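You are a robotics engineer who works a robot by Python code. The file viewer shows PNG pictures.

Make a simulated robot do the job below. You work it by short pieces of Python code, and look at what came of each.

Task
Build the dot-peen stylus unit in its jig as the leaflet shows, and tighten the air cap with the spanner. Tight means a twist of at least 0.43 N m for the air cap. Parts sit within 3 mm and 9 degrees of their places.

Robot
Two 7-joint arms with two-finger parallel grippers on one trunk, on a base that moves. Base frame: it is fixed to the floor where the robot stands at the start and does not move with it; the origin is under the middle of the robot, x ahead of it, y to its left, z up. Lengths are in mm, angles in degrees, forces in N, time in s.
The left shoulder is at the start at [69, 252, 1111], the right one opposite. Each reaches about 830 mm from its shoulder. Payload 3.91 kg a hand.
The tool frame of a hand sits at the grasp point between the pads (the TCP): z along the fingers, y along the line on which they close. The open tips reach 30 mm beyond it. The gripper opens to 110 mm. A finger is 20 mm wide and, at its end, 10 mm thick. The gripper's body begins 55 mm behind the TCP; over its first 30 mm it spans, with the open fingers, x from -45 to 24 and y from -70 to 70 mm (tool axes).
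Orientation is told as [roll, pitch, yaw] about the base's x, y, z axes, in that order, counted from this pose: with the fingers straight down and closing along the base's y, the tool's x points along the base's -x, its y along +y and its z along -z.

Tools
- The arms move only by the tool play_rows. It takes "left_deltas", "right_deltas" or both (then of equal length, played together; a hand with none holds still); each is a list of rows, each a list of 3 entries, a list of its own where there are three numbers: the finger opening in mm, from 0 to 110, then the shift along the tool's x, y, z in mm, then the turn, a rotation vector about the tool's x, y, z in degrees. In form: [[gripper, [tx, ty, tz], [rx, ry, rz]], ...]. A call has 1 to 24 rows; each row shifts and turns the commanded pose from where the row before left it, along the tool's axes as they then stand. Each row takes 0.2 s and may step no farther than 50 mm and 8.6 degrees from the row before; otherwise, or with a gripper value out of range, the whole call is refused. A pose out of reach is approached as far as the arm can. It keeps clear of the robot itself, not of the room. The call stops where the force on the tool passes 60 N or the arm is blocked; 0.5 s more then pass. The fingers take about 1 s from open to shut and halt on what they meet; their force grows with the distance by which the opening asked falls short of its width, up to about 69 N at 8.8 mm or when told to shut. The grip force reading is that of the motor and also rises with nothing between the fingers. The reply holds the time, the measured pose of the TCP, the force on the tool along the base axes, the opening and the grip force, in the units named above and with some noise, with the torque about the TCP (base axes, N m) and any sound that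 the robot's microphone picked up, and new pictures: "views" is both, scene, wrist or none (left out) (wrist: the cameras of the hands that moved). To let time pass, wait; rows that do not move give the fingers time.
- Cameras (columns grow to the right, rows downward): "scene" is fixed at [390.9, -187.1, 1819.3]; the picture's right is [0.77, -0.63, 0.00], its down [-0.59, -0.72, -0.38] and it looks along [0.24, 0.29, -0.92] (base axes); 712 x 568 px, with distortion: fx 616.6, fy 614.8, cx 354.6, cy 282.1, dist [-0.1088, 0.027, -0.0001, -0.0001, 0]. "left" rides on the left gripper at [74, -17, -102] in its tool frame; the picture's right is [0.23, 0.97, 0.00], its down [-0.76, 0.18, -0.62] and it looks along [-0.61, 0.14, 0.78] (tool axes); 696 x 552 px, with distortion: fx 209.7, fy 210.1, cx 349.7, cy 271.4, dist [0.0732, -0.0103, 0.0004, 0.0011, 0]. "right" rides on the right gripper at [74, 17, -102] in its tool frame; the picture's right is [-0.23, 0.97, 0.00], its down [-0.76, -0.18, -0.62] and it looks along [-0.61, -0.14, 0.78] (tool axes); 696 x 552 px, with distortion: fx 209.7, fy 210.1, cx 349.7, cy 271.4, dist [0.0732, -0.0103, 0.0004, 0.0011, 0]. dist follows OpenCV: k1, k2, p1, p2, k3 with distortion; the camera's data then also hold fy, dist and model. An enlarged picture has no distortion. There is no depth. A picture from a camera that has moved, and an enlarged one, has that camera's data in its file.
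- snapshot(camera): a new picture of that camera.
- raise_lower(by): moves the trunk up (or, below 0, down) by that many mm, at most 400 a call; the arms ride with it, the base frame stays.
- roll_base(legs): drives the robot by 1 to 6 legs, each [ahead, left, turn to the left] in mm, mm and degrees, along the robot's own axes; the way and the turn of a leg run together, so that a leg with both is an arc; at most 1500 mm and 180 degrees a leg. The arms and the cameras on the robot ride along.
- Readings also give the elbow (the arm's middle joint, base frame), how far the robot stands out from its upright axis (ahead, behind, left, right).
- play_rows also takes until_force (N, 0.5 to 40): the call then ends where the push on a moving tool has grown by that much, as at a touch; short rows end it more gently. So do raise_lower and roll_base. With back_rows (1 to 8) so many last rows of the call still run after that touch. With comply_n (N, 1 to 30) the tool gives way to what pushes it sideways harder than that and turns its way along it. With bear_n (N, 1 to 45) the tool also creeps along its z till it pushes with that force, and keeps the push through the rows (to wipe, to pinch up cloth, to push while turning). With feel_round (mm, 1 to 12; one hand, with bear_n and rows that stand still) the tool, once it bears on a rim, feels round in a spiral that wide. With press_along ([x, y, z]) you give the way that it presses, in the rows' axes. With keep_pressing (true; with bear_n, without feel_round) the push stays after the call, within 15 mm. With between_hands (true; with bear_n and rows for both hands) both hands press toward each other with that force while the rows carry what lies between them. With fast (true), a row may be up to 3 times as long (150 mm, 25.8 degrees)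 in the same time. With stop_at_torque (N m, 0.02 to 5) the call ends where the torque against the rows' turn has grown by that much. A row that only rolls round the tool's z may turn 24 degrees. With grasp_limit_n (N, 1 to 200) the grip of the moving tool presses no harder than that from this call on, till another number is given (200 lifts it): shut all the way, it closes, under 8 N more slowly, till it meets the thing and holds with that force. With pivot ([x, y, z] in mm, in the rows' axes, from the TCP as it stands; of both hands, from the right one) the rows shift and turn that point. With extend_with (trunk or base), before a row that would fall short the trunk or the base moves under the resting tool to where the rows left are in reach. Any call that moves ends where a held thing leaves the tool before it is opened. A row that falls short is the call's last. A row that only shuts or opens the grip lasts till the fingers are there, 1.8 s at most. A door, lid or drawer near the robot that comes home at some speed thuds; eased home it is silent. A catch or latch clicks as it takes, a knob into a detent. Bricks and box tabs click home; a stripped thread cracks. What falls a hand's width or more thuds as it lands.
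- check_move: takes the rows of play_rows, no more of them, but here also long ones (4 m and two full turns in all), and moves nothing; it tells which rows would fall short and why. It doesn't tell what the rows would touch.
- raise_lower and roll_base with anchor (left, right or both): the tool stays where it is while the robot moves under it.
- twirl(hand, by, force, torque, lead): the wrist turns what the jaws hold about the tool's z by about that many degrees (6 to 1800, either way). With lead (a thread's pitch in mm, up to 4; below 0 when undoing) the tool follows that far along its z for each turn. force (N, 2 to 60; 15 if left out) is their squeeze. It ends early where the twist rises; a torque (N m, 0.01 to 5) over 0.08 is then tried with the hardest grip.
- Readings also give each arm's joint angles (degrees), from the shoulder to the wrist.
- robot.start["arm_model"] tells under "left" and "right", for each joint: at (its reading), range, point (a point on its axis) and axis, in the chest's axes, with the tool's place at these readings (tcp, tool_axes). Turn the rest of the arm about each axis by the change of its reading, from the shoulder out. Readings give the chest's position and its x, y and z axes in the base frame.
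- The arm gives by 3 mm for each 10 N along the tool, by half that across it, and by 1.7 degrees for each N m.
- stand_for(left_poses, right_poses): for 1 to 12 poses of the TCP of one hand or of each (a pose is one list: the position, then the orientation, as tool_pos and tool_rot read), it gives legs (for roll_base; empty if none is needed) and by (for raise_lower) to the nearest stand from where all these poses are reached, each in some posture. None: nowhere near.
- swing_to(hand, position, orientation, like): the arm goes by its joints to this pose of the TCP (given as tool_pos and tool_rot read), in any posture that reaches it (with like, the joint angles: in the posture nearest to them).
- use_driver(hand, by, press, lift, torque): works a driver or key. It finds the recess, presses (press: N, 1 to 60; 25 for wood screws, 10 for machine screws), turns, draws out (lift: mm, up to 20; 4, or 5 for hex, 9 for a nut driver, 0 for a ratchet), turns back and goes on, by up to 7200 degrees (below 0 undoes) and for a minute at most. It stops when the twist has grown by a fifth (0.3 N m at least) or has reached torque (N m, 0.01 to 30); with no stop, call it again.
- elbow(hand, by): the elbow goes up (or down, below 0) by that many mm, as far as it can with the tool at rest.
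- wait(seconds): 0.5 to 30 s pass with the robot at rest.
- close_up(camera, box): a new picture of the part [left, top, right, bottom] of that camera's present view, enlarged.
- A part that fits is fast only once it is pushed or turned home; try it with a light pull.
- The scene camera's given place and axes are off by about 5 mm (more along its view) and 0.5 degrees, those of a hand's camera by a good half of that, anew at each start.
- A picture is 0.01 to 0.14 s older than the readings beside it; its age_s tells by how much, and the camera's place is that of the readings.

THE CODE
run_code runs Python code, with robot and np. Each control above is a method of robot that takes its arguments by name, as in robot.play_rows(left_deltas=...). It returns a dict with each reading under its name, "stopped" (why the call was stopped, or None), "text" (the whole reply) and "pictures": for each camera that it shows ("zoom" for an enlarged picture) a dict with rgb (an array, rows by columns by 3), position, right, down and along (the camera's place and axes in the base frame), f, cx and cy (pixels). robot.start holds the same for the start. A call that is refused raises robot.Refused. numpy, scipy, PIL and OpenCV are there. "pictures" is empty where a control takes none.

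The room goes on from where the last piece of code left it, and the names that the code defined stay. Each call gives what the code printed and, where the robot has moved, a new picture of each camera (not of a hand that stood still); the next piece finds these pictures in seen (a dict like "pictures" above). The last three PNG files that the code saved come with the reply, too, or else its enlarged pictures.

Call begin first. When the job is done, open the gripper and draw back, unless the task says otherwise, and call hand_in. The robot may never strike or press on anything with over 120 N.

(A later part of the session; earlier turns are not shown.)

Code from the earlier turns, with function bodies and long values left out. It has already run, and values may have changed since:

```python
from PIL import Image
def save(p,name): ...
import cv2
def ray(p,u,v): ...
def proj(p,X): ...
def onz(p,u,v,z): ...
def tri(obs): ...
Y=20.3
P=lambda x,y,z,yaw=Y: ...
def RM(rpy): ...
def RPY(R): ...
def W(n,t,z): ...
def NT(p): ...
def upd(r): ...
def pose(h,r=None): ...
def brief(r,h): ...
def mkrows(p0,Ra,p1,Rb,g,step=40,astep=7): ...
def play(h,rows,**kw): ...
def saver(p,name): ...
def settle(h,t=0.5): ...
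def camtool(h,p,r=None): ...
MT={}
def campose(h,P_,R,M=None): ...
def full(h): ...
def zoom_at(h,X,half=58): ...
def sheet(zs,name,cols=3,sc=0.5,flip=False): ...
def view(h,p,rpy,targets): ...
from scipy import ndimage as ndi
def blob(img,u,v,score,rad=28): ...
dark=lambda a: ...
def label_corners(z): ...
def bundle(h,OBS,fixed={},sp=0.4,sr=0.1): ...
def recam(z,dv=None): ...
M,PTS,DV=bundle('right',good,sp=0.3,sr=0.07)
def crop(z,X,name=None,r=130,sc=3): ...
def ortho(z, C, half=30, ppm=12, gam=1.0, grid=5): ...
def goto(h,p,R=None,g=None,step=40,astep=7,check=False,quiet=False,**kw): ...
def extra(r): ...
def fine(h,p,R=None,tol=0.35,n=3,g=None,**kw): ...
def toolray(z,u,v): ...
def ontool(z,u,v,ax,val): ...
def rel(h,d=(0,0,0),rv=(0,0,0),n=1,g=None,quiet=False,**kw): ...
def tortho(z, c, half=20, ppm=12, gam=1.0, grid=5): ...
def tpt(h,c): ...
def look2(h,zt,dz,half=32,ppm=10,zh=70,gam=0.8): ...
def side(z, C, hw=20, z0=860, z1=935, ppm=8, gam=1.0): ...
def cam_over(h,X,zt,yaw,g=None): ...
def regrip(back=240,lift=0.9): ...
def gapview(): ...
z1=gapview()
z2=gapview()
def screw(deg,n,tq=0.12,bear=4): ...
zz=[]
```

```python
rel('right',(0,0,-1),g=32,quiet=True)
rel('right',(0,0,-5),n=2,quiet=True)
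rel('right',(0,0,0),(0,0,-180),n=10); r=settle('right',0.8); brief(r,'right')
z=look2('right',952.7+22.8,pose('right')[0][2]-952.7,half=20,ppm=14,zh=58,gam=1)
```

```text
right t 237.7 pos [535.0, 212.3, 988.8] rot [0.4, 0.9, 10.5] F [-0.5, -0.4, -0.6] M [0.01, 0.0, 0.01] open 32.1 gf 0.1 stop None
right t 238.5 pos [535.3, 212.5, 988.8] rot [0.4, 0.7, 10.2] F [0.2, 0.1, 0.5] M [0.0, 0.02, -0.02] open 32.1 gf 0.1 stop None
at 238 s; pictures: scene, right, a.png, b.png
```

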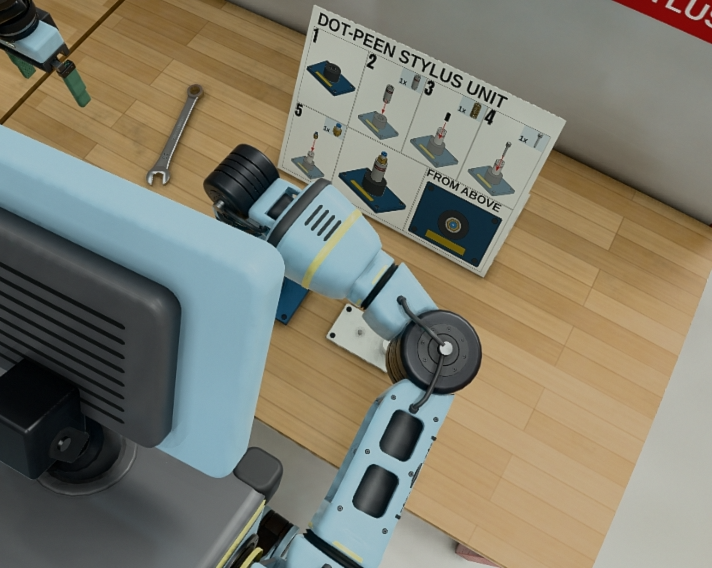

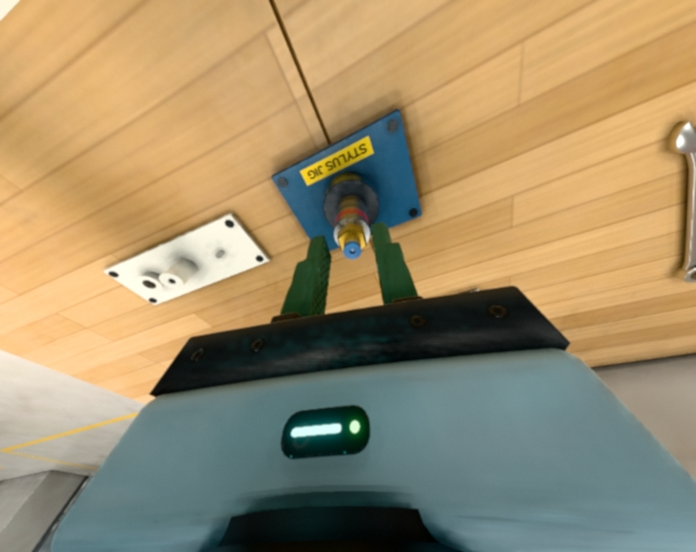

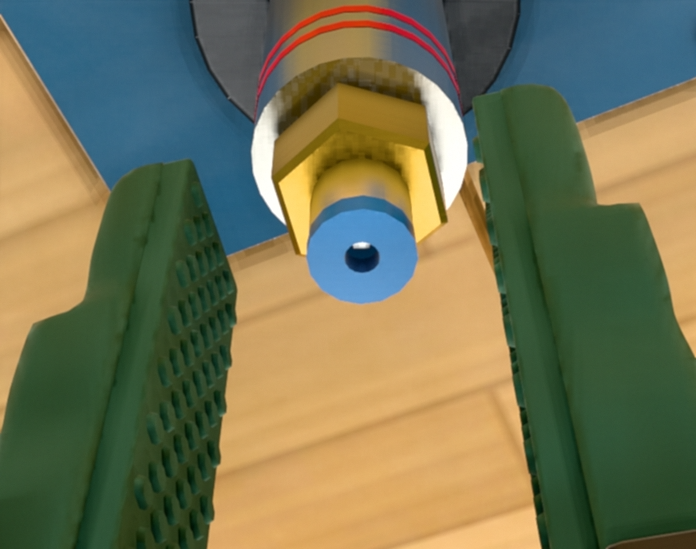

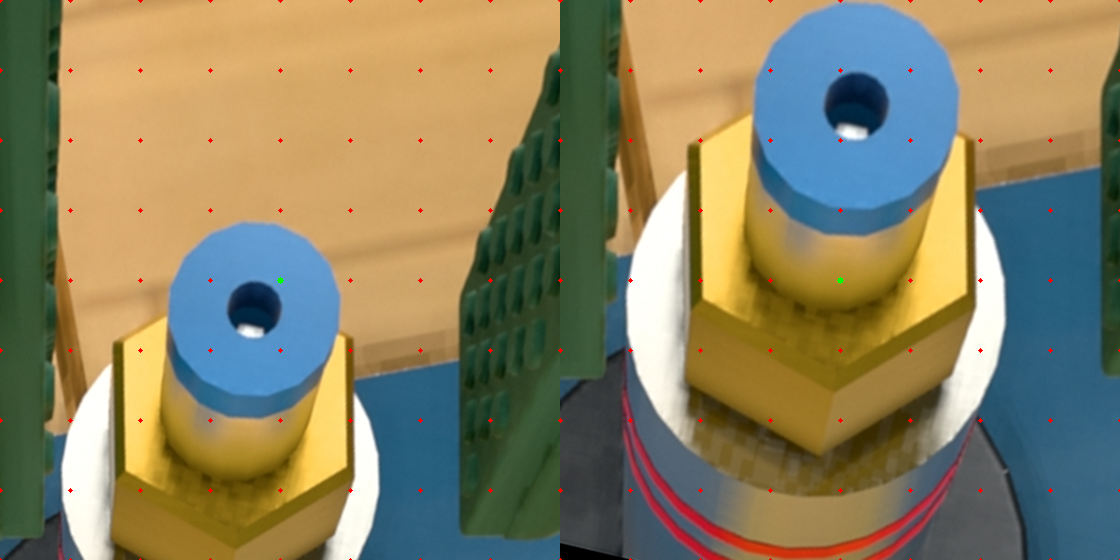

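```python
P_,R_=pose('right'); c=P_+R_@np.array([1.95,1.8,P_[2]-952.7]); print(NT(c))
goto('right',[c[0],c[1],986.5],[0,0,10.6],step=3); r=settle('right',0.7); brief(r,'right')
z=look2('right',952.7+22.8,pose('right')[0][2]-952.7,half=20,ppm=14,zh=58,gam=1)
```

```text
[573.7819  16.0262 952.74  ]
right t 239.1 pos [532.7, 213.7, 986.1] rot [0.0, -0.3, 10.7] F [0.7, -0.4, -0.6] M [-0.02, -0.02, 0.02] open 32.1 gf 0.1 stop None
right t 239.8 pos [532.9, 213.3, 986.2] rot [0.0, -0.3, 10.7] F [0.1, 0.8, -0.1] M [0.02, 0.0, -0.01] open 32.1 gf 0.1 stop None
at 240 s; pictures: scene, a.png, b.png
```

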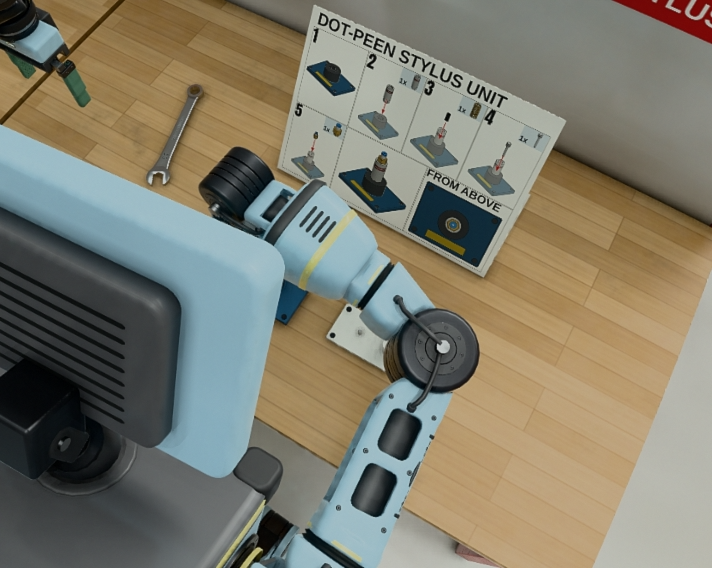

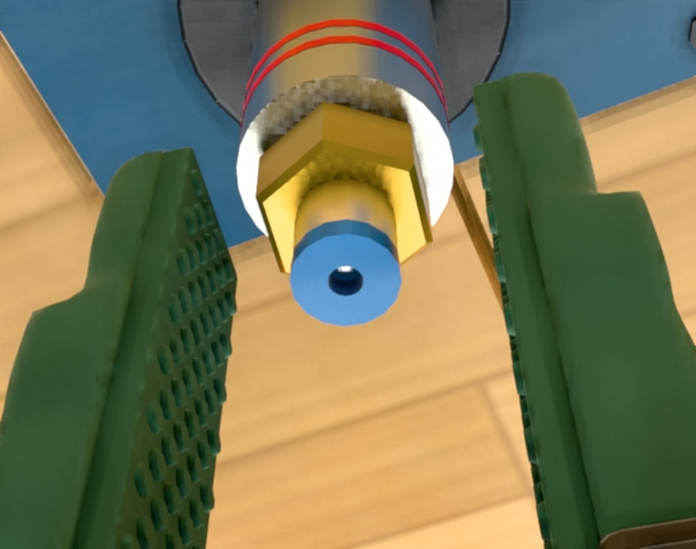

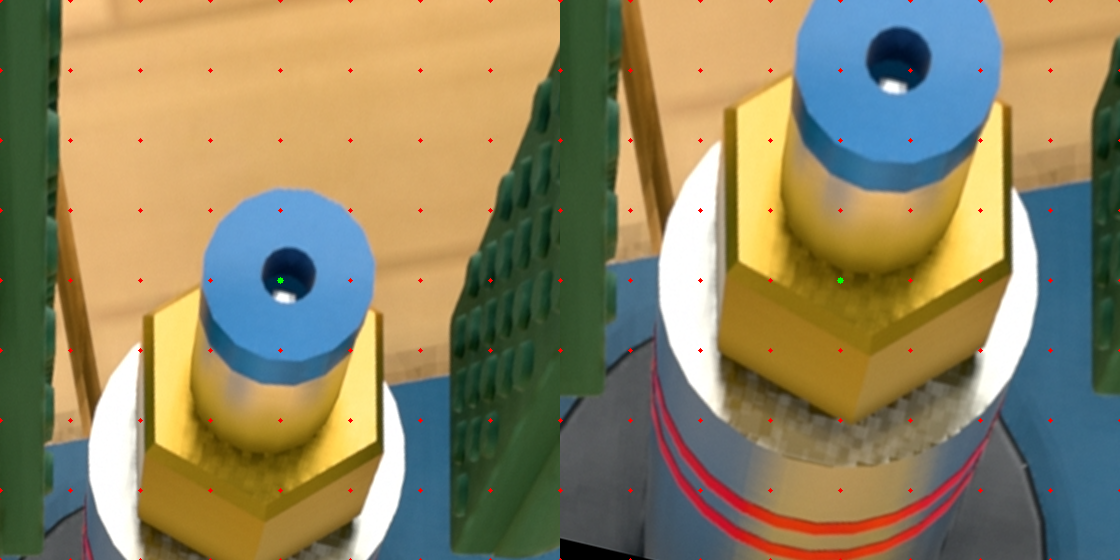

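```python
rel('right',(-0.3,-0.5,0),quiet=True)
rel('right',g=0,grasp_limit_n=25); r=settle('right',0.5); brief(r,'right')
r=rel('right',(0,0,0),(0,0,72),n=24,stop_at_torque=0.12); r=settle('right',0.5); brief(r,'right')
z=look2('right',952.7+22.8,pose('right')[0][2]-952.7,half=20,ppm=14,zh=58,gam=1)
```

```text
right t 242.1 pos [533.1, 211.9, 985.2] rot [-0.1, -0.2, 10.7] F [0.7, 0.2, 1.0] M [0.01, -0.01, -0.02] open 18.0 gf 20.2 stop None
right t 242.6 pos [533.0, 211.9, 985.2] rot [-0.1, -0.2, 10.7] F [0.3, -1.4, 0.4] M [0.03, 0.02, -0.03] open 18.0 gf 20.9 stop None
STOPPED stopped in row 4 (right hand): the torque grew by the amount asked; the commanded pose is now the measured one
right t 243.8 pos [532.8, 212.1, 985.2] rot [-0.2, -0.2, 4.1] F [-1.0, 0.2, 0.8] M [0.05, 0.02, 0.02] open 18.1 gf 21.3 stop stopped in row 4 (right hand): the torque grew by the amount asked; the commanded pose is now the measured one
  >> stopped in row 4 (right hand): the torque grew by the amount asked; the commanded pose is now the measured one
right t 244.3 pos [532.8, 212.1, 985.1] rot [-0.2, -0.2, 4.1] F [0.3, -0.1, 0.8] M [-0.04, 0.02, -0.01] open 18.1 gf 21.4 stop None
at 244 s; pictures: scene, right, a.png, b.png
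```

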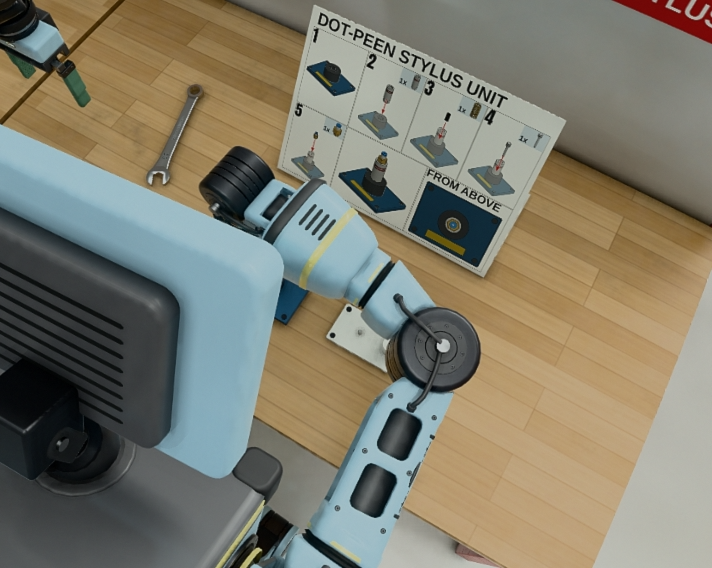

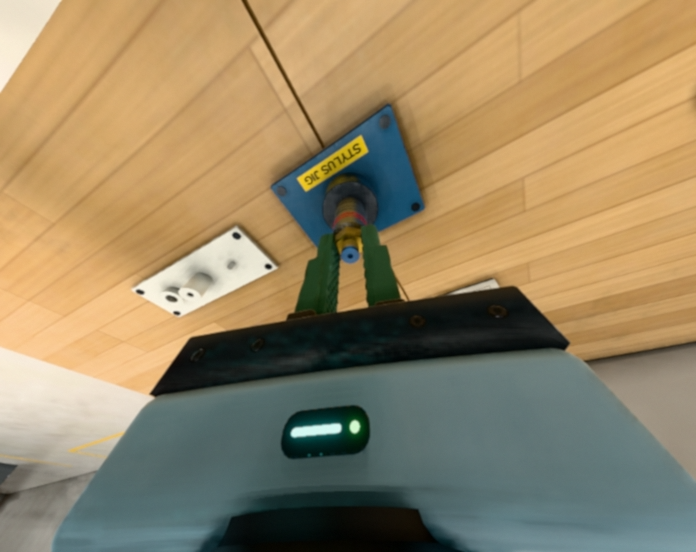

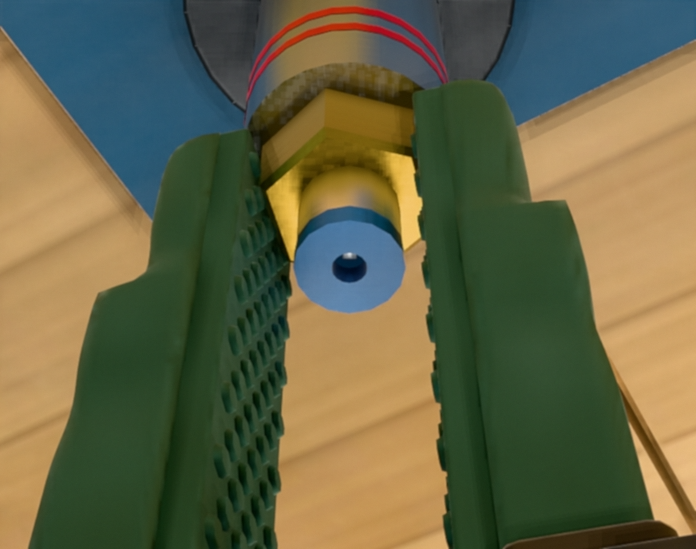

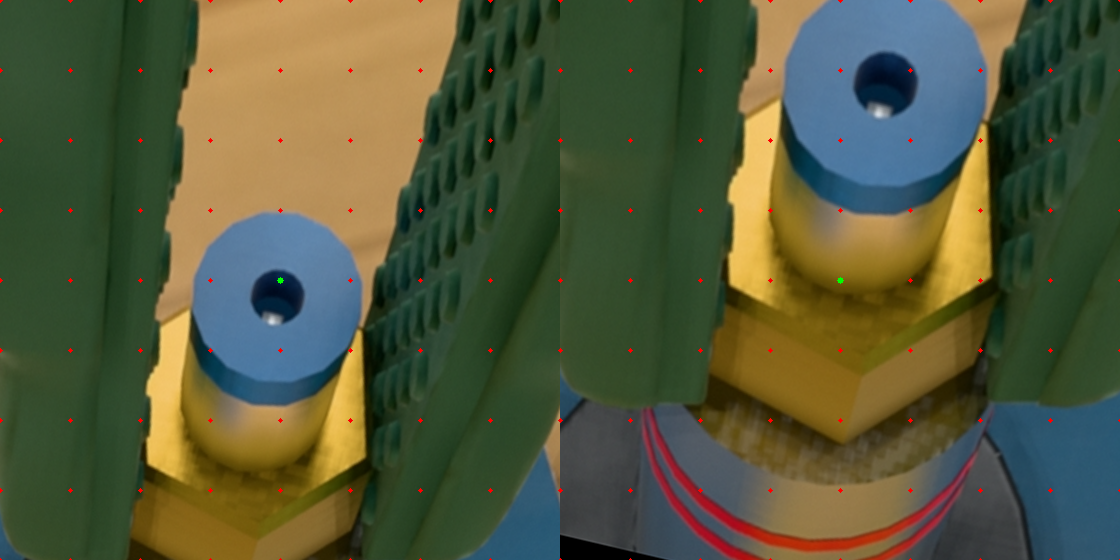

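```python
rel('right',g=40,quiet=True); rel('right',(0,0,-60),n=4,quiet=True)
goto('right',W(540,-260,1080),[0,0,Y],g=80)
VL=[]
def viewL(p,rpy):
    goto('left',p,rpy,quiet=True); r=settle('left',1.2); brief(r,'left'); print(r['left_joint angles'])
    z=zoom_at('left',W(565,15,885),half=105); VL.append(z)
viewL(W(560,150,1050),[0,0,Y-20])
viewL(W(600,30,1040),[0,0,Y])
viewL(W(600,-10,1040),[0,0,Y+35])
viewL(W(600,60,1040),[0,0,Y-55])
viewL(W(560,20,1060),[10,15,Y-10])
viewL(W(560,40,1050),[-15,-12,Y-10])
sheet(VL,'a.png')
```

```text
right t 248.4 pos [596.5, -53.1, 1079.1] rot [0.4, 0.0, 20.4] F [-0.1, -0.4, 1.5] M [0.02, -0.02, 0.01] open 80.1 gf 0.0 stop None
left t 251.7 pos [473.8, 333.8, 1052.0] rot [0.0, -0.1, 0.3] F [0.8, -0.8, -0.6] M [0.02, 0.0, -0.02] open 110.2 gf 0.2 stop None
[133.3, 44.9, -85.5, 113.1, 105.5, -99.4, 49.5]
left t 254.2 pos [550.3, 236.0, 1042.3] rot [0.1, 0.1, 20.0] F [-0.1, -0.1, 0.5] M [-0.01, -0.04, 0.01] open 110.2 gf 0.0 stop None
[131.2, 24.2, -87.8, 98.1, 102.9, -95.7, 73.9]
left t 256.9 pos [566.8, 201.0, 1037.1] rot [-0.1, 0.0, 55.5] F [-0.4, 0.4, 0.7] M [-0.03, -0.01, 0.01] open 110.2 gf 0.0 stop None
[133.5, 17.6, -89.7, 93.3, 104.4, -93.7, 110.7]
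left t 261.0 pos [542.2, 263.1, 1039.3] rot [-0.3, 0.1, -34.5] F [0.8, 0.1, 0.4] M [0.03, 0.02, 0.03] open 110.2 gf 0.0 stop None
[127.5, 28.0, -82.5, 100.0, 100.4, -100.0, 18.0]
left t 263.9 pos [516.4, 215.4, 1058.7] rot [10.3, 14.5, 10.2] F [0.6, 0.0, -0.4] M [-0.02, -0.02, 0.0] open 110.2 gf 0.0 stop None
[142.8, 15.2, -98.3, 91.1, 121.3, -103.6, 62.8]
left t 266.7 pos [511.9, 231.0, 1050.8] rot [-14.9, -11.6, 10.5] F [-0.2, 0.4, -0.9] M [-0.03, -0.04, 0.02] open 110.2 gf 0.0 stop None
[139.7, 37.6, -92.1, 116.8, 104.3, -73.9, 67.9]
at 267 s; pictures: scene, right, left, a.png
```

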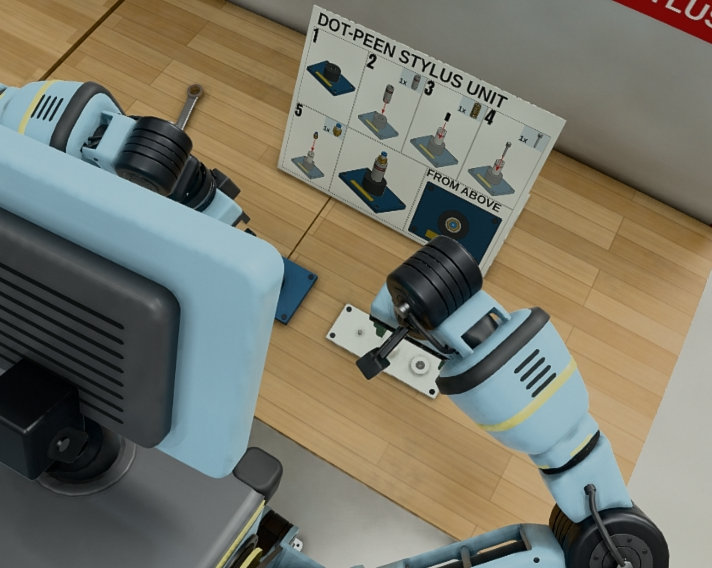

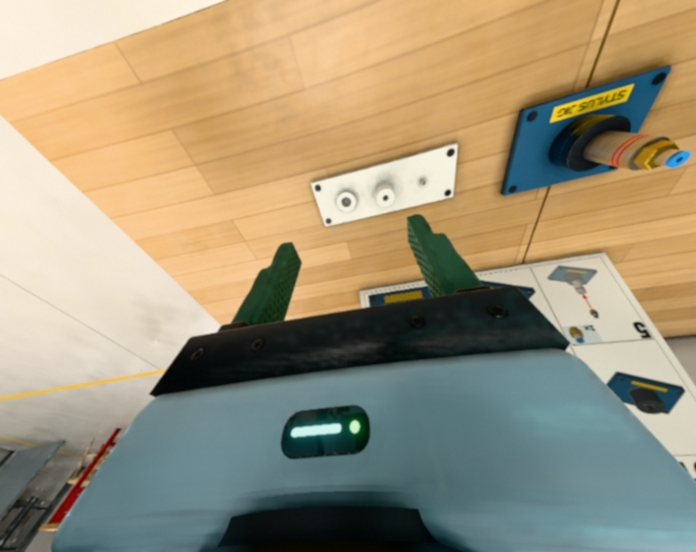

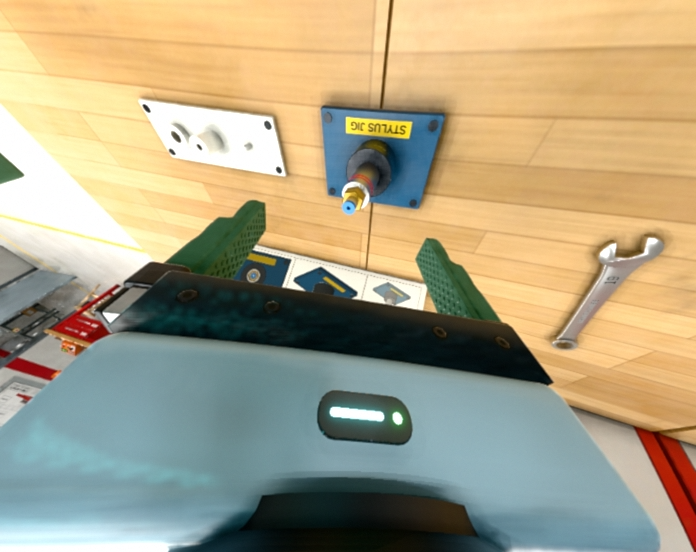

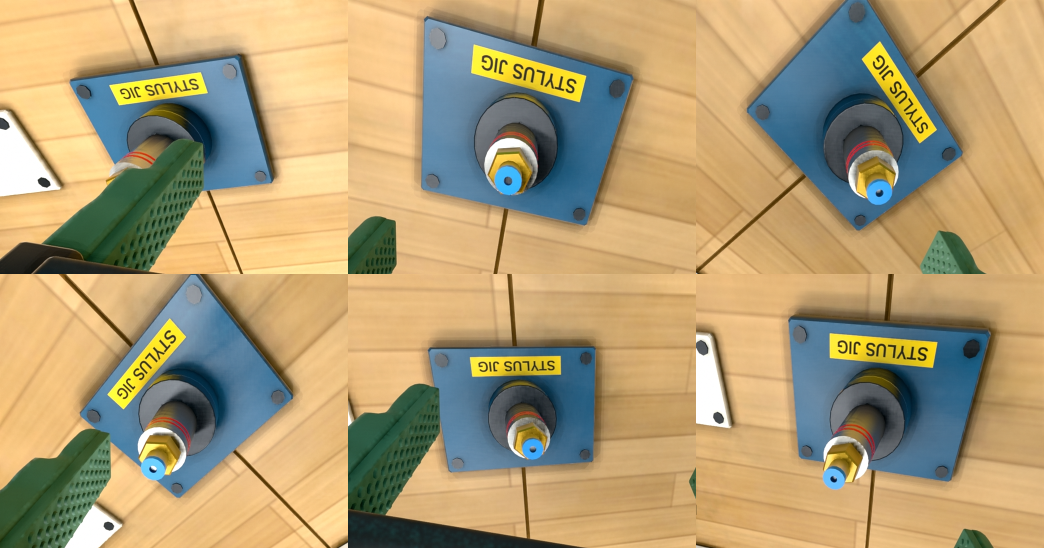

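```python
OL=[]
for i,z in enumerate(VL):
    c=label_corners(z)
    if c is not None:
        X=np.array([NT(onz(z,*p,872)) for p in c]); mu=X.mean(0)
        for p,x in zip(c,X): OL.append((i,z,'L%d%d'%(x[0]>mu[0],x[1]>mu[1]),*p))
    else: print(i,'no label')
    if i:
        a=z['rgb'].astype(float); m=(a[...,2]-a[...,0]>70)&(a[...,2]>200); m=ndi.binary_opening(m,iterations=1)
        lab,nn=ndi.label(m); k=np.argmax(ndi.sum(m,lab,range(1,nn+1)))+1; m0=lab==k; m=ndi.binary_fill_holes(m0); hole=m&~m0
        yy,xx=np.nonzero(hole if hole.sum()>50 else m); OL.append((i,z,'top',xx.mean(),yy.mean())); print(i,xx.mean(),yy.mean(),hole.sum())
fx={k:PTS[k] for k in ('L00','L01','L10','L11')}; 
M1,P1,D1=bundle('left',OL,sp=0.6,sr=0.07)
fx['top']=W(573.6,15.8,975.5)
M2,P2,D2=bundle('left',OL,fixed=fx,sp=0.7,sr=0.07)
```

```text
1 319.64166666666665 361.59583333333336 240
2 366.6378378378378 386.2432432432432 185
3 305.53846153846155 390.29585798816566 169
4 369.54014598540147 350.7664233576642 137
5 274.77372262773724 410.2700729927007 137
mount [-2.09  3.3   0.23  0.13 -0.39  0.18] sd [1.52 1.01 1.84 0.13 0.25 0.23] rms px 0.19736996550348365
[[ 0.18  0.28 -0.05  0.01 -0.01  0.02]
 [-0.61  1.58 -0.43  0.01 -0.01  0.  ]
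 [-0.3  -0.14 -0.12  0.    0.02 -0.02]
 [-0.39  0.05 -0.08  0.02  0.01 -0.01]
 [ 0.68 -0.68  0.36 -0.03 -0.01  0.01]
 [ 0.56 -0.32  0.33 -0.01 -0.02 -0.01]]
L00 [505.4 167.4 873. ] [532.1 -18.4 873. ] [0.92 1.05 2.47]
L01 [481.2 232.3 873.1] [531.9  51.  873.1] [0.99 0.84 2.4 ]
L10 [518.3 172.2 873.1] [545.9 -18.3 873.1] [0.86 1.01 2.47]
L11 [494.1 237.1 873.1] [545.7  51.  873.1] [0.93 0.81 2.42]
top [533.1 214.4 974.2] [574.4  16.1 974.2] [0.74 0.81 1.99]
mount [-0.7   2.91 -3.72  0.12 -0.21  0.15] sd [0.56 0.52 0.5  0.07 0.09 0.08] rms px 0.23473500571759415
[[-0.42  1.76 -0.06  0.01  0.01  0.01]
 [-0.21  1.87 -0.65  0.02 -0.02  0.  ]
 [-0.07  0.   -0.29  0.01  0.   -0.02]
 [-0.19 -0.06  0.15  0.02  0.01 -0.01]
 [ 0.16 -0.67  0.5  -0.04  0.    0.01]
 [ 0.87 -0.75  0.95 -0.01 -0.01  0.01]]
at 267 s; pictures: none, as the robot has not moved
```

```python
MT['left']=((M1[0]+2*M2[0])/3,M2[1])
goto('left',W(560,150,1080),[0,0,Y],quiet=True)
SP=W(738,343,862)
VS=[]
def viewS(p,rpy,half=150):
    goto('left',p,rpy,quiet=True); r=settle('left',1.2); brief(r,'left'); print(r['left_joint angles'])
    z=zoom_at('left',SP,half=half); VS.append(dict(all=z,open=zoom_at('left',W(639,313,862),half=58),ring=zoom_at('left',W(838,374,862),half=58)))
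viewS(W(740,345,1040),[0,0,Y+17],170)
save(VS[0]['all'],'a.png')
def ortho2(z,C,ang,hl=140,hw=40,ppm=5):
    a=np.radians(ang); u=np.array([np.cos(a),np.sin(a),0]); v=np.array([-u[1],u[0],0])
    Nw=int(2*hl*ppm);Nh=int(2*hw*ppm); jj,ii=np.meshgrid(np.arange(Nw),np.arange(Nh))
    X=C+np.outer((jj.ravel()-Nw/2)/ppm,u)+np.outer((Nh/2-ii.ravel())/ppm,v); d=X-z['position']; al=d@z['along']
    uv=np.stack([z['cx']+z['f']*(d@z['right'])/al,z['cy']+z['f']*(d@z['down'])/al],1)
    im=cv2.remap(z['rgb'],uv[:,0].reshape(Nh,Nw).astype(np.float32),uv[:,1].reshape(Nh,Nw).astype(np.float32),cv2.INTER_CUBIC)
    for k in range(-int(hl//10),int(hl//10)+1):
        for l in range(-int(hw//10),int(hw//10)+1): cv2.circle(im,(int(Nw/2+k*10*ppm),int(Nh/2+l*10*ppm)),2,(255,0,0) if (k or l) else (0,160,0),-1)
    return im
Image.fromarray(ortho2(VS[0]['all'],SP+[0,0,3],Y+17)).save('b.png')
```

```text
left t 271.3 pos [572.8, 578.9, 1044.1] rot [0.0, -0.1, 37.0] F [0.6, -0.3, 0.0] M [0.03, -0.03, 0.02] open 110.2 gf 0.0 stop None
[138.2, 41.1, -103.4, 59.4, 102.6, -96.6, 33.5]
at 271 s; pictures: scene, left, a.png, b.png
```

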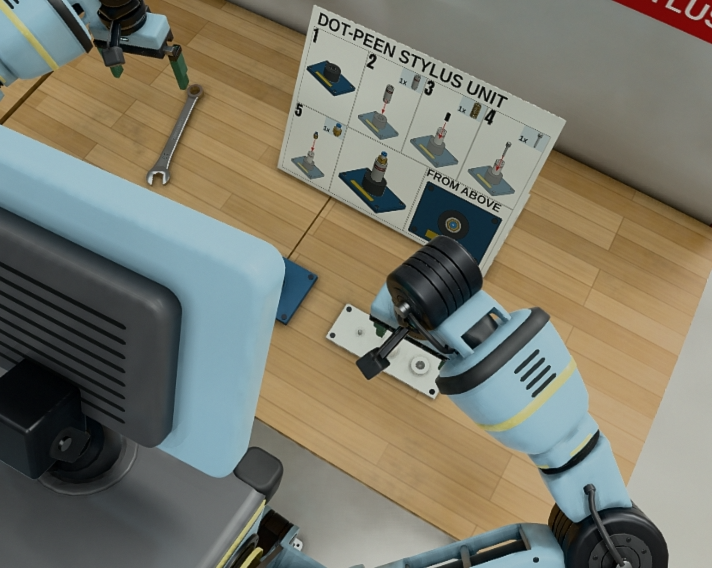

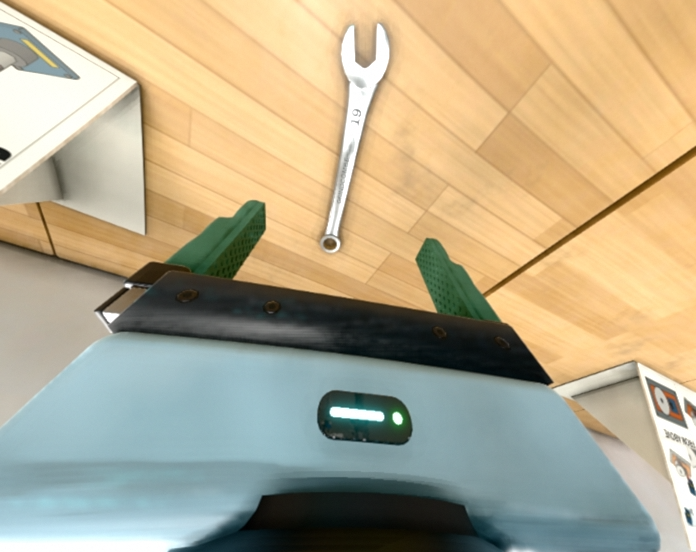

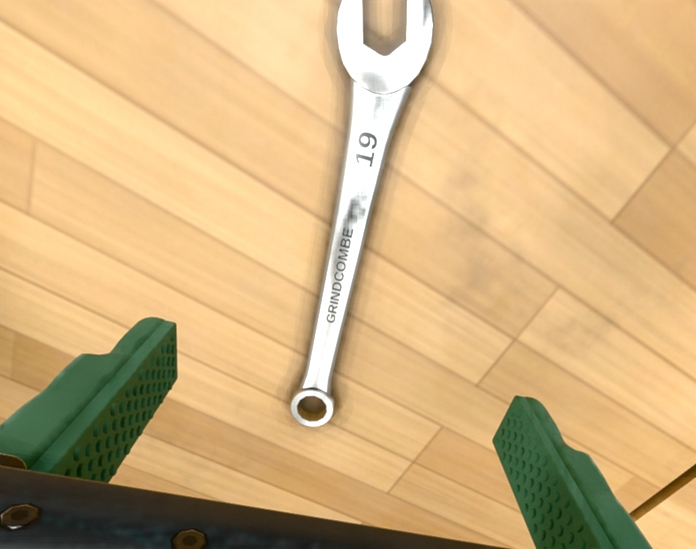

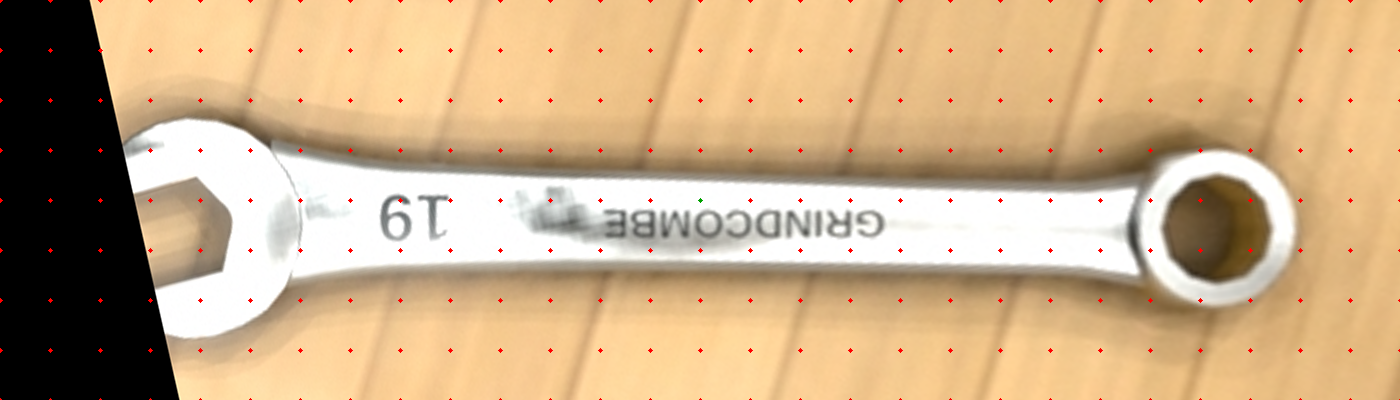

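```python
viewS(W(660,320,960),[0,0,Y+17],170)
viewS(W(680,420,950),[0,0,Y-60],170)
save(VS[2]['open'],'a.png'); save(VS[2]['all'],'c.png')
O=W(639,313,866)
sheet([ortho2(VS[i]['open'],O,Y+17,hl=35,hw=30,ppm=8) for i in range(3)],'b.png',sc=1,cols=3)
```

```text
left t 273.6 pos [508.3, 528.5, 959.3] rot [0.0, -0.1, 37.0] F [-0.4, -0.1, -0.3] M [0.01, -0.06, 0.02] open 110.2 gf 0.0 stop None
[134.8, 55.3, -105.5, 90.8, 98.7, -87.3, 50.2]
left t 277.5 pos [491.8, 631.5, 949.4] rot [0.0, 0.4, -39.4] F [-1.0, 0.4, 0.3] M [0.0, 0.09, -0.01] open 110.2 gf 0.1 stop None
[128.9, 58.1, -101.8, 74.9, 95.8, -88.7, -44.1]
at 277 s; pictures: scene, left, a.png, c.png, b.png
```

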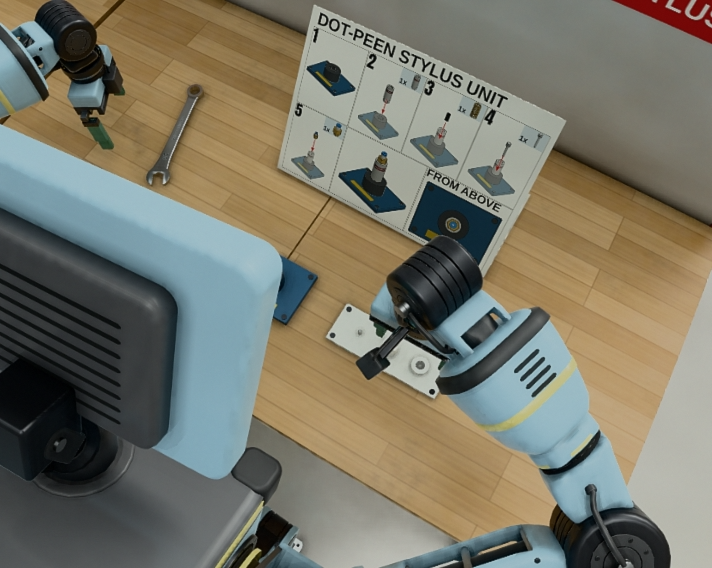

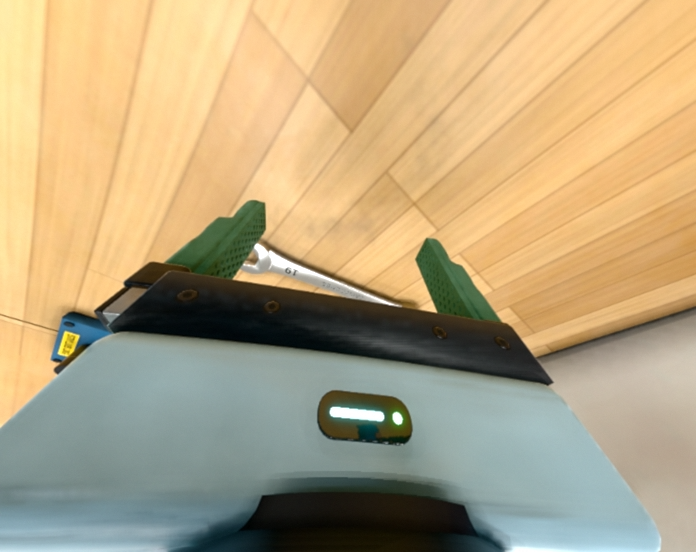

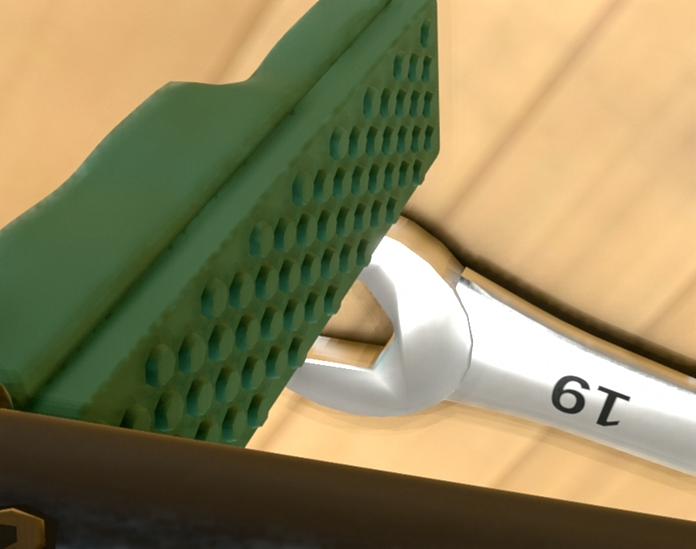

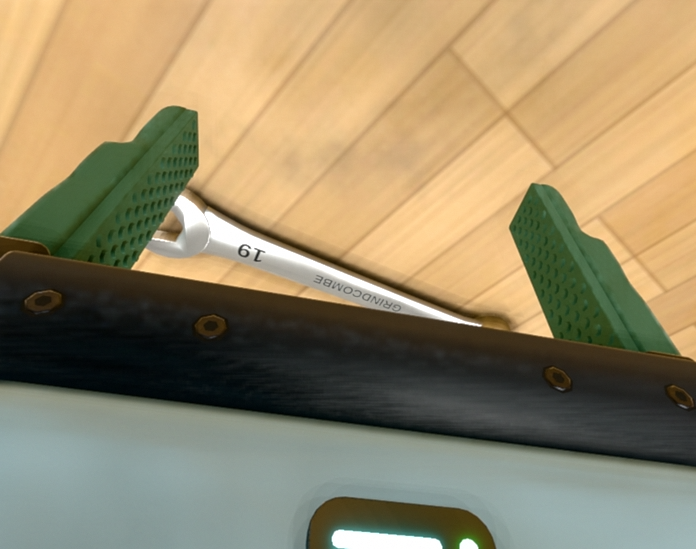

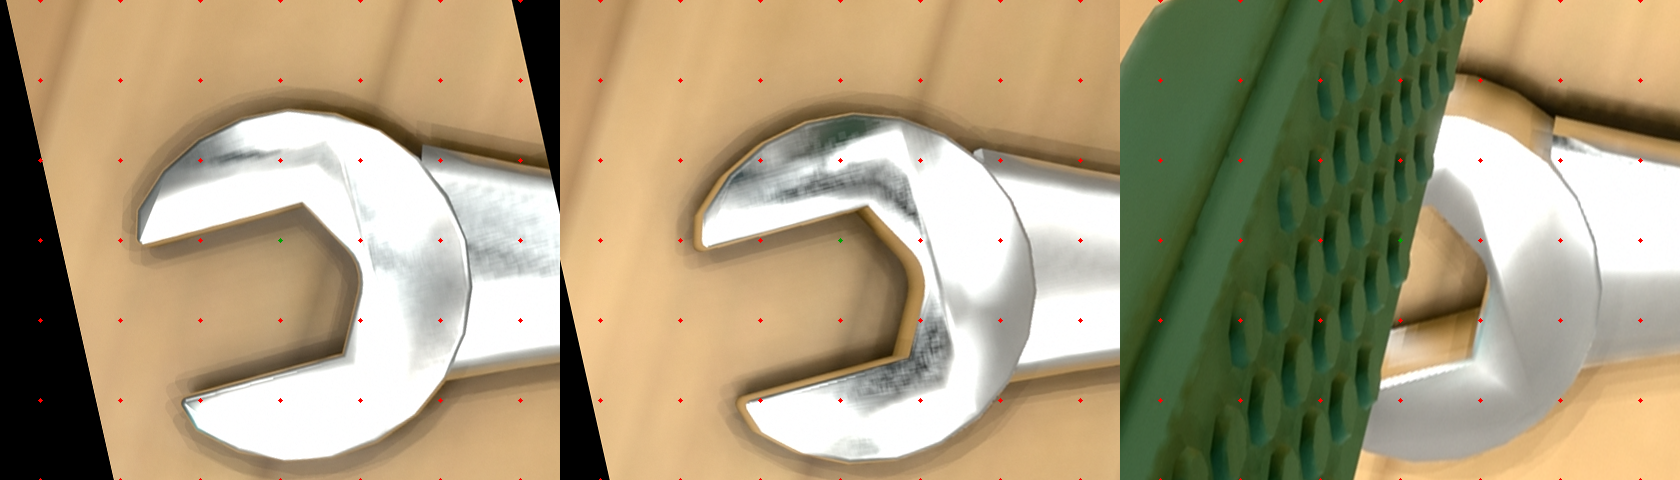

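```python
a=np.radians(Y+17); uS=np.array([np.cos(a),np.sin(a),0]); vS=np.array([-uS[1],uS[0],0])
J0=O+0.3*uS-6.4*vS; G0=J0+80*uS+0.2*vS; print(J0,G0,NT(G0))
goto('left',G0*[1,1,0]+[0,0,960],[0,0,Y+17.1],g=40)
goto('left',G0*[1,1,0]+[0,0,903],[0,0,Y+17.1],step=15); r=settle('left',1); brief(r,'left')
def spview(zt):
    z=zoom_at('left',tpt('left',(35,0,zt)),half=150); save(z,'a.png')
    z2=zoom_at('left',tpt('left',(0,0,zt)),half=58); z3=zoom_at('left',tpt('left',(78,0,zt)),half=90)
    sheet([tortho(z2,(0,0,zt),half=28,ppm=10),tortho(z3,(80,0,zt),half=28,ppm=10)],'b.png',sc=1,cols=2); return z,z2,z3
zs=spview(pose('left')[0][2]-866)
```

```text
[494.8371 510.3419 866.    ] [558.3538 558.9801 866.    ] [717.604  330.5484 866.    ]
left t 280.1 pos [556.2, 558.8, 961.2] rot [0.1, 0.1, 37.5] F [-0.2, -0.6, -0.2] M [-0.01, -0.02, 0.03] open 40.2 gf 0.0 stop None
left t 281.3 pos [560.9, 558.1, 900.4] rot [-0.5, 0.0, 37.4] F [1.2, -0.6, 0.3] M [0.03, 0.01, 0.0] open 40.2 gf 0.1 stop None
left t 282.3 pos [561.0, 559.2, 901.5] rot [-0.5, 0.0, 37.4] F [0.5, -1.1, 0.1] M [0.04, -0.01, 0.01] open 40.2 gf 0.0 stop None
at 282 s; pictures: scene, left, a.png, b.png
```

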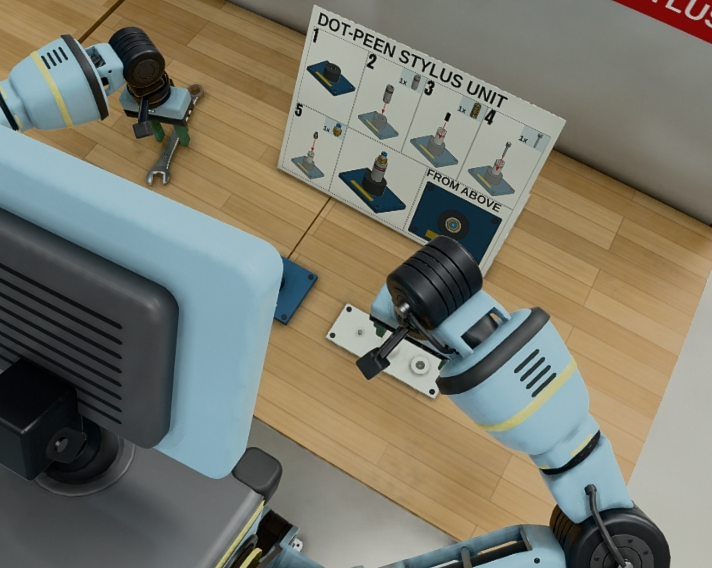

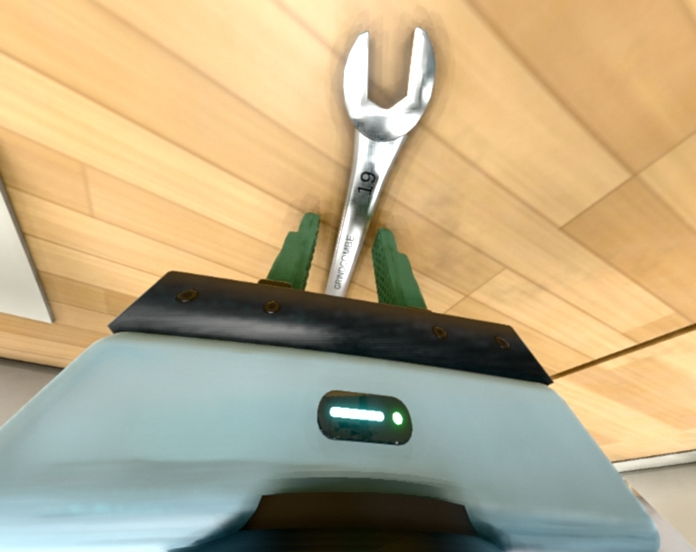

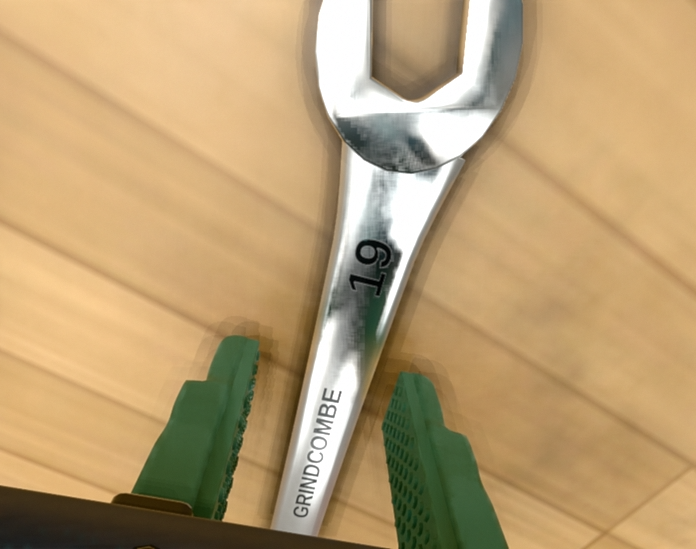

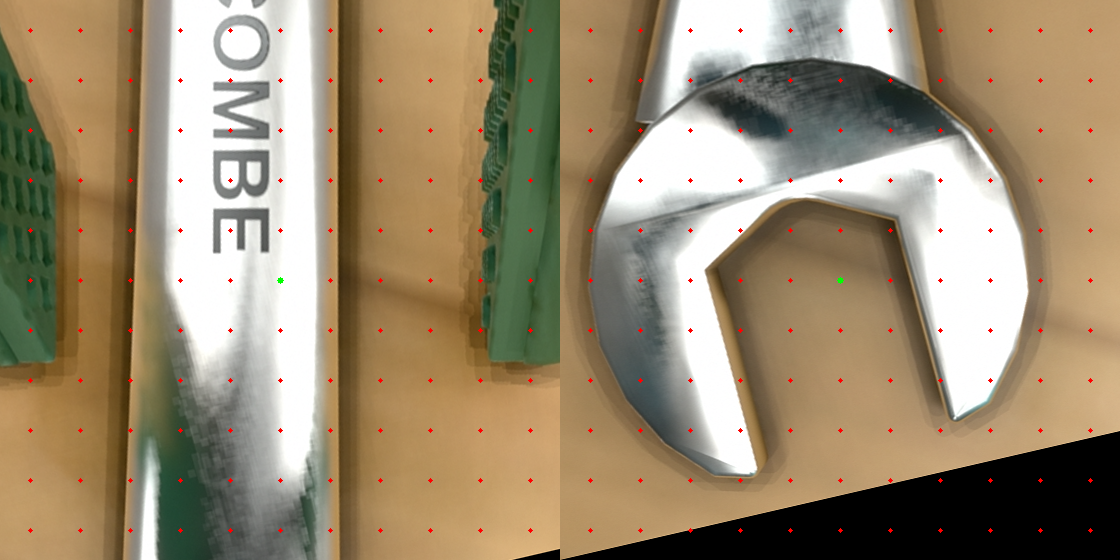

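```python
rel('left',(0,3.9,4),(0,0,0),n=2,g=34)
r=rel('left',(0,0,14),n=14,until_force=3); r=settle('left',0.7); brief(r,'left'); print(r['left_mean force'])
zs=spview(pose('left')[0][2]-866)
```

```text
left t 283.1 pos [558.3, 562.6, 897.2] rot [-0.5, 0.0, 37.4] F [-1.0, 0.4, -0.4] M [-0.02, -0.02, 0.02] open 34.3 gf 0.0 stop None
STOPPED stopped in row 12 (left hand): the force on the tool changed by as much as was asked; the commanded pose now lies on the row's line, as far along as the tool got
left t 285.9 pos [559.3, 563.0, 890.8] rot [-0.4, 0.0, 37.4] F [-0.5, -0.1, -0.4] M [-0.03, 0.01, -0.03] open 34.3 gf 0.0 stop stopped in row 12 (left hand): the force on the tool changed by as much as was asked; the commanded pose now lies on the row's line, as far along as the tool got
  >> stopped in row 12 (left hand): the force on the tool changed by as much as was asked; the commanded pose now lies on the row's line, as far along as the tool got
left t 286.6 pos [559.3, 563.0, 890.8] rot [-0.5, 0.0, 37.4] F [1.0, 0.0, -1.0] M [-0.03, 0.0, -0.02] open 34.3 gf 0.1 stop None
[0.15, -0.25, 0.16]
at 287 s; pictures: scene, left, a.png, b.png
```

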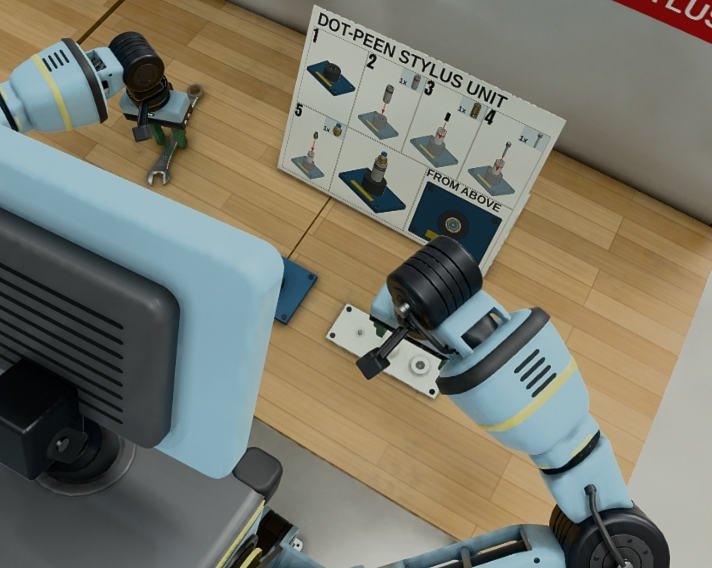

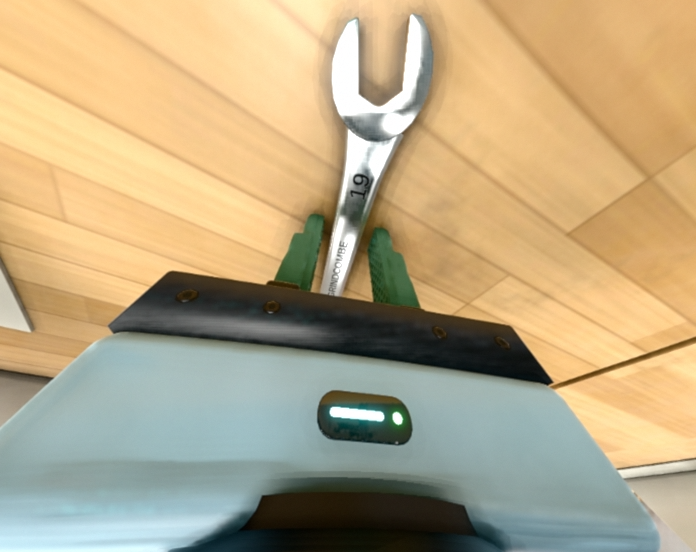

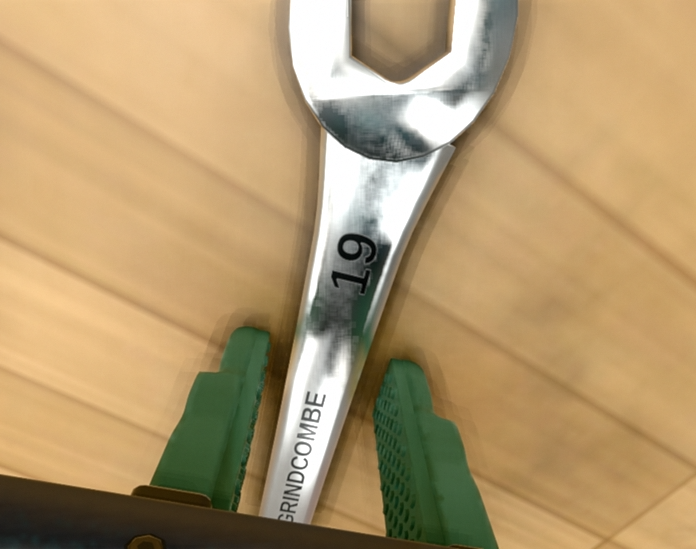

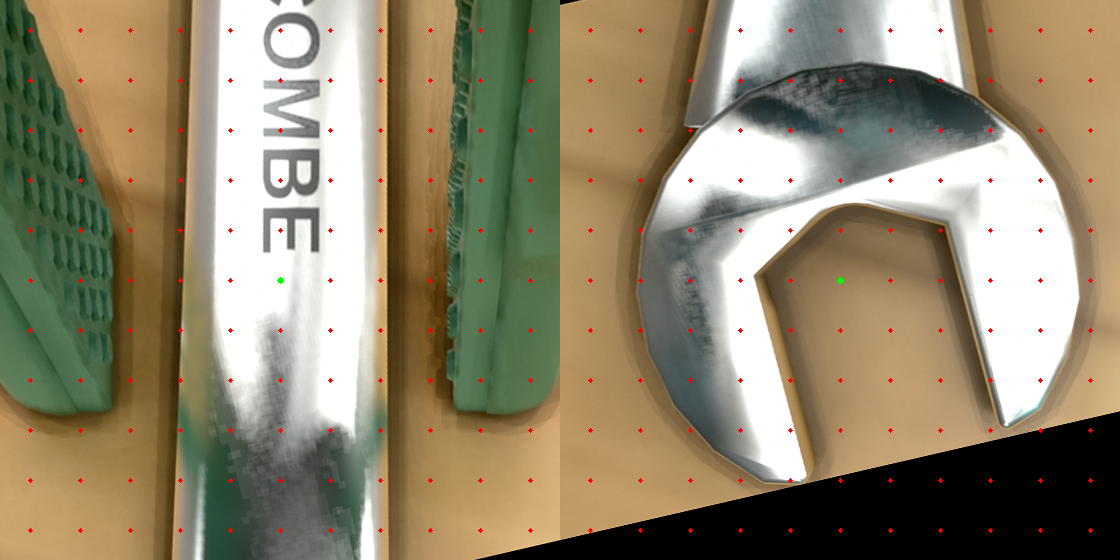

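```python
rel('left',(0,-0.4,-0.4),quiet=True)
r=rel('left',g=0,grasp_limit_n=200); r=settle('left',0.7); brief(r,'left'); HOME=pose('left')
rel('left',(0,0,-15),n=5); r=settle('left',1.5); brief(r,'left'); print(r['left_mean force'])
zs=spview(24.8)
```

```text
left t 287.7 pos [559.3, 563.1, 890.9] rot [-0.5, 0.0, 37.4] F [0.5, -0.1, -0.5] M [0.0, -0.03, -0.04] open 19.6 gf 69.3 stop None
left t 288.4 pos [559.3, 563.1, 890.9] rot [-0.5, 0.0, 37.4] F [0.5, -0.1, -0.4] M [0.08, -0.06, -0.07] open 19.6 gf 69.5 stop None
left t 289.7 pos [558.5, 561.7, 904.5] rot [-0.5, 0.0, 37.4] F [0.2, 1.3, -2.6] M [-0.03, 0.03, -0.03] open 19.6 gf 68.5 stop None
left t 291.2 pos [558.5, 561.7, 904.3] rot [-0.5, 0.0, 37.4] F [0.3, -0.5, -2.2] M [0.0, 0.02, 0.01] open 19.6 gf 69.2 stop None
[0.04, -0.28, -1.79]
at 291 s; pictures: scene, left, a.png, b.png
```

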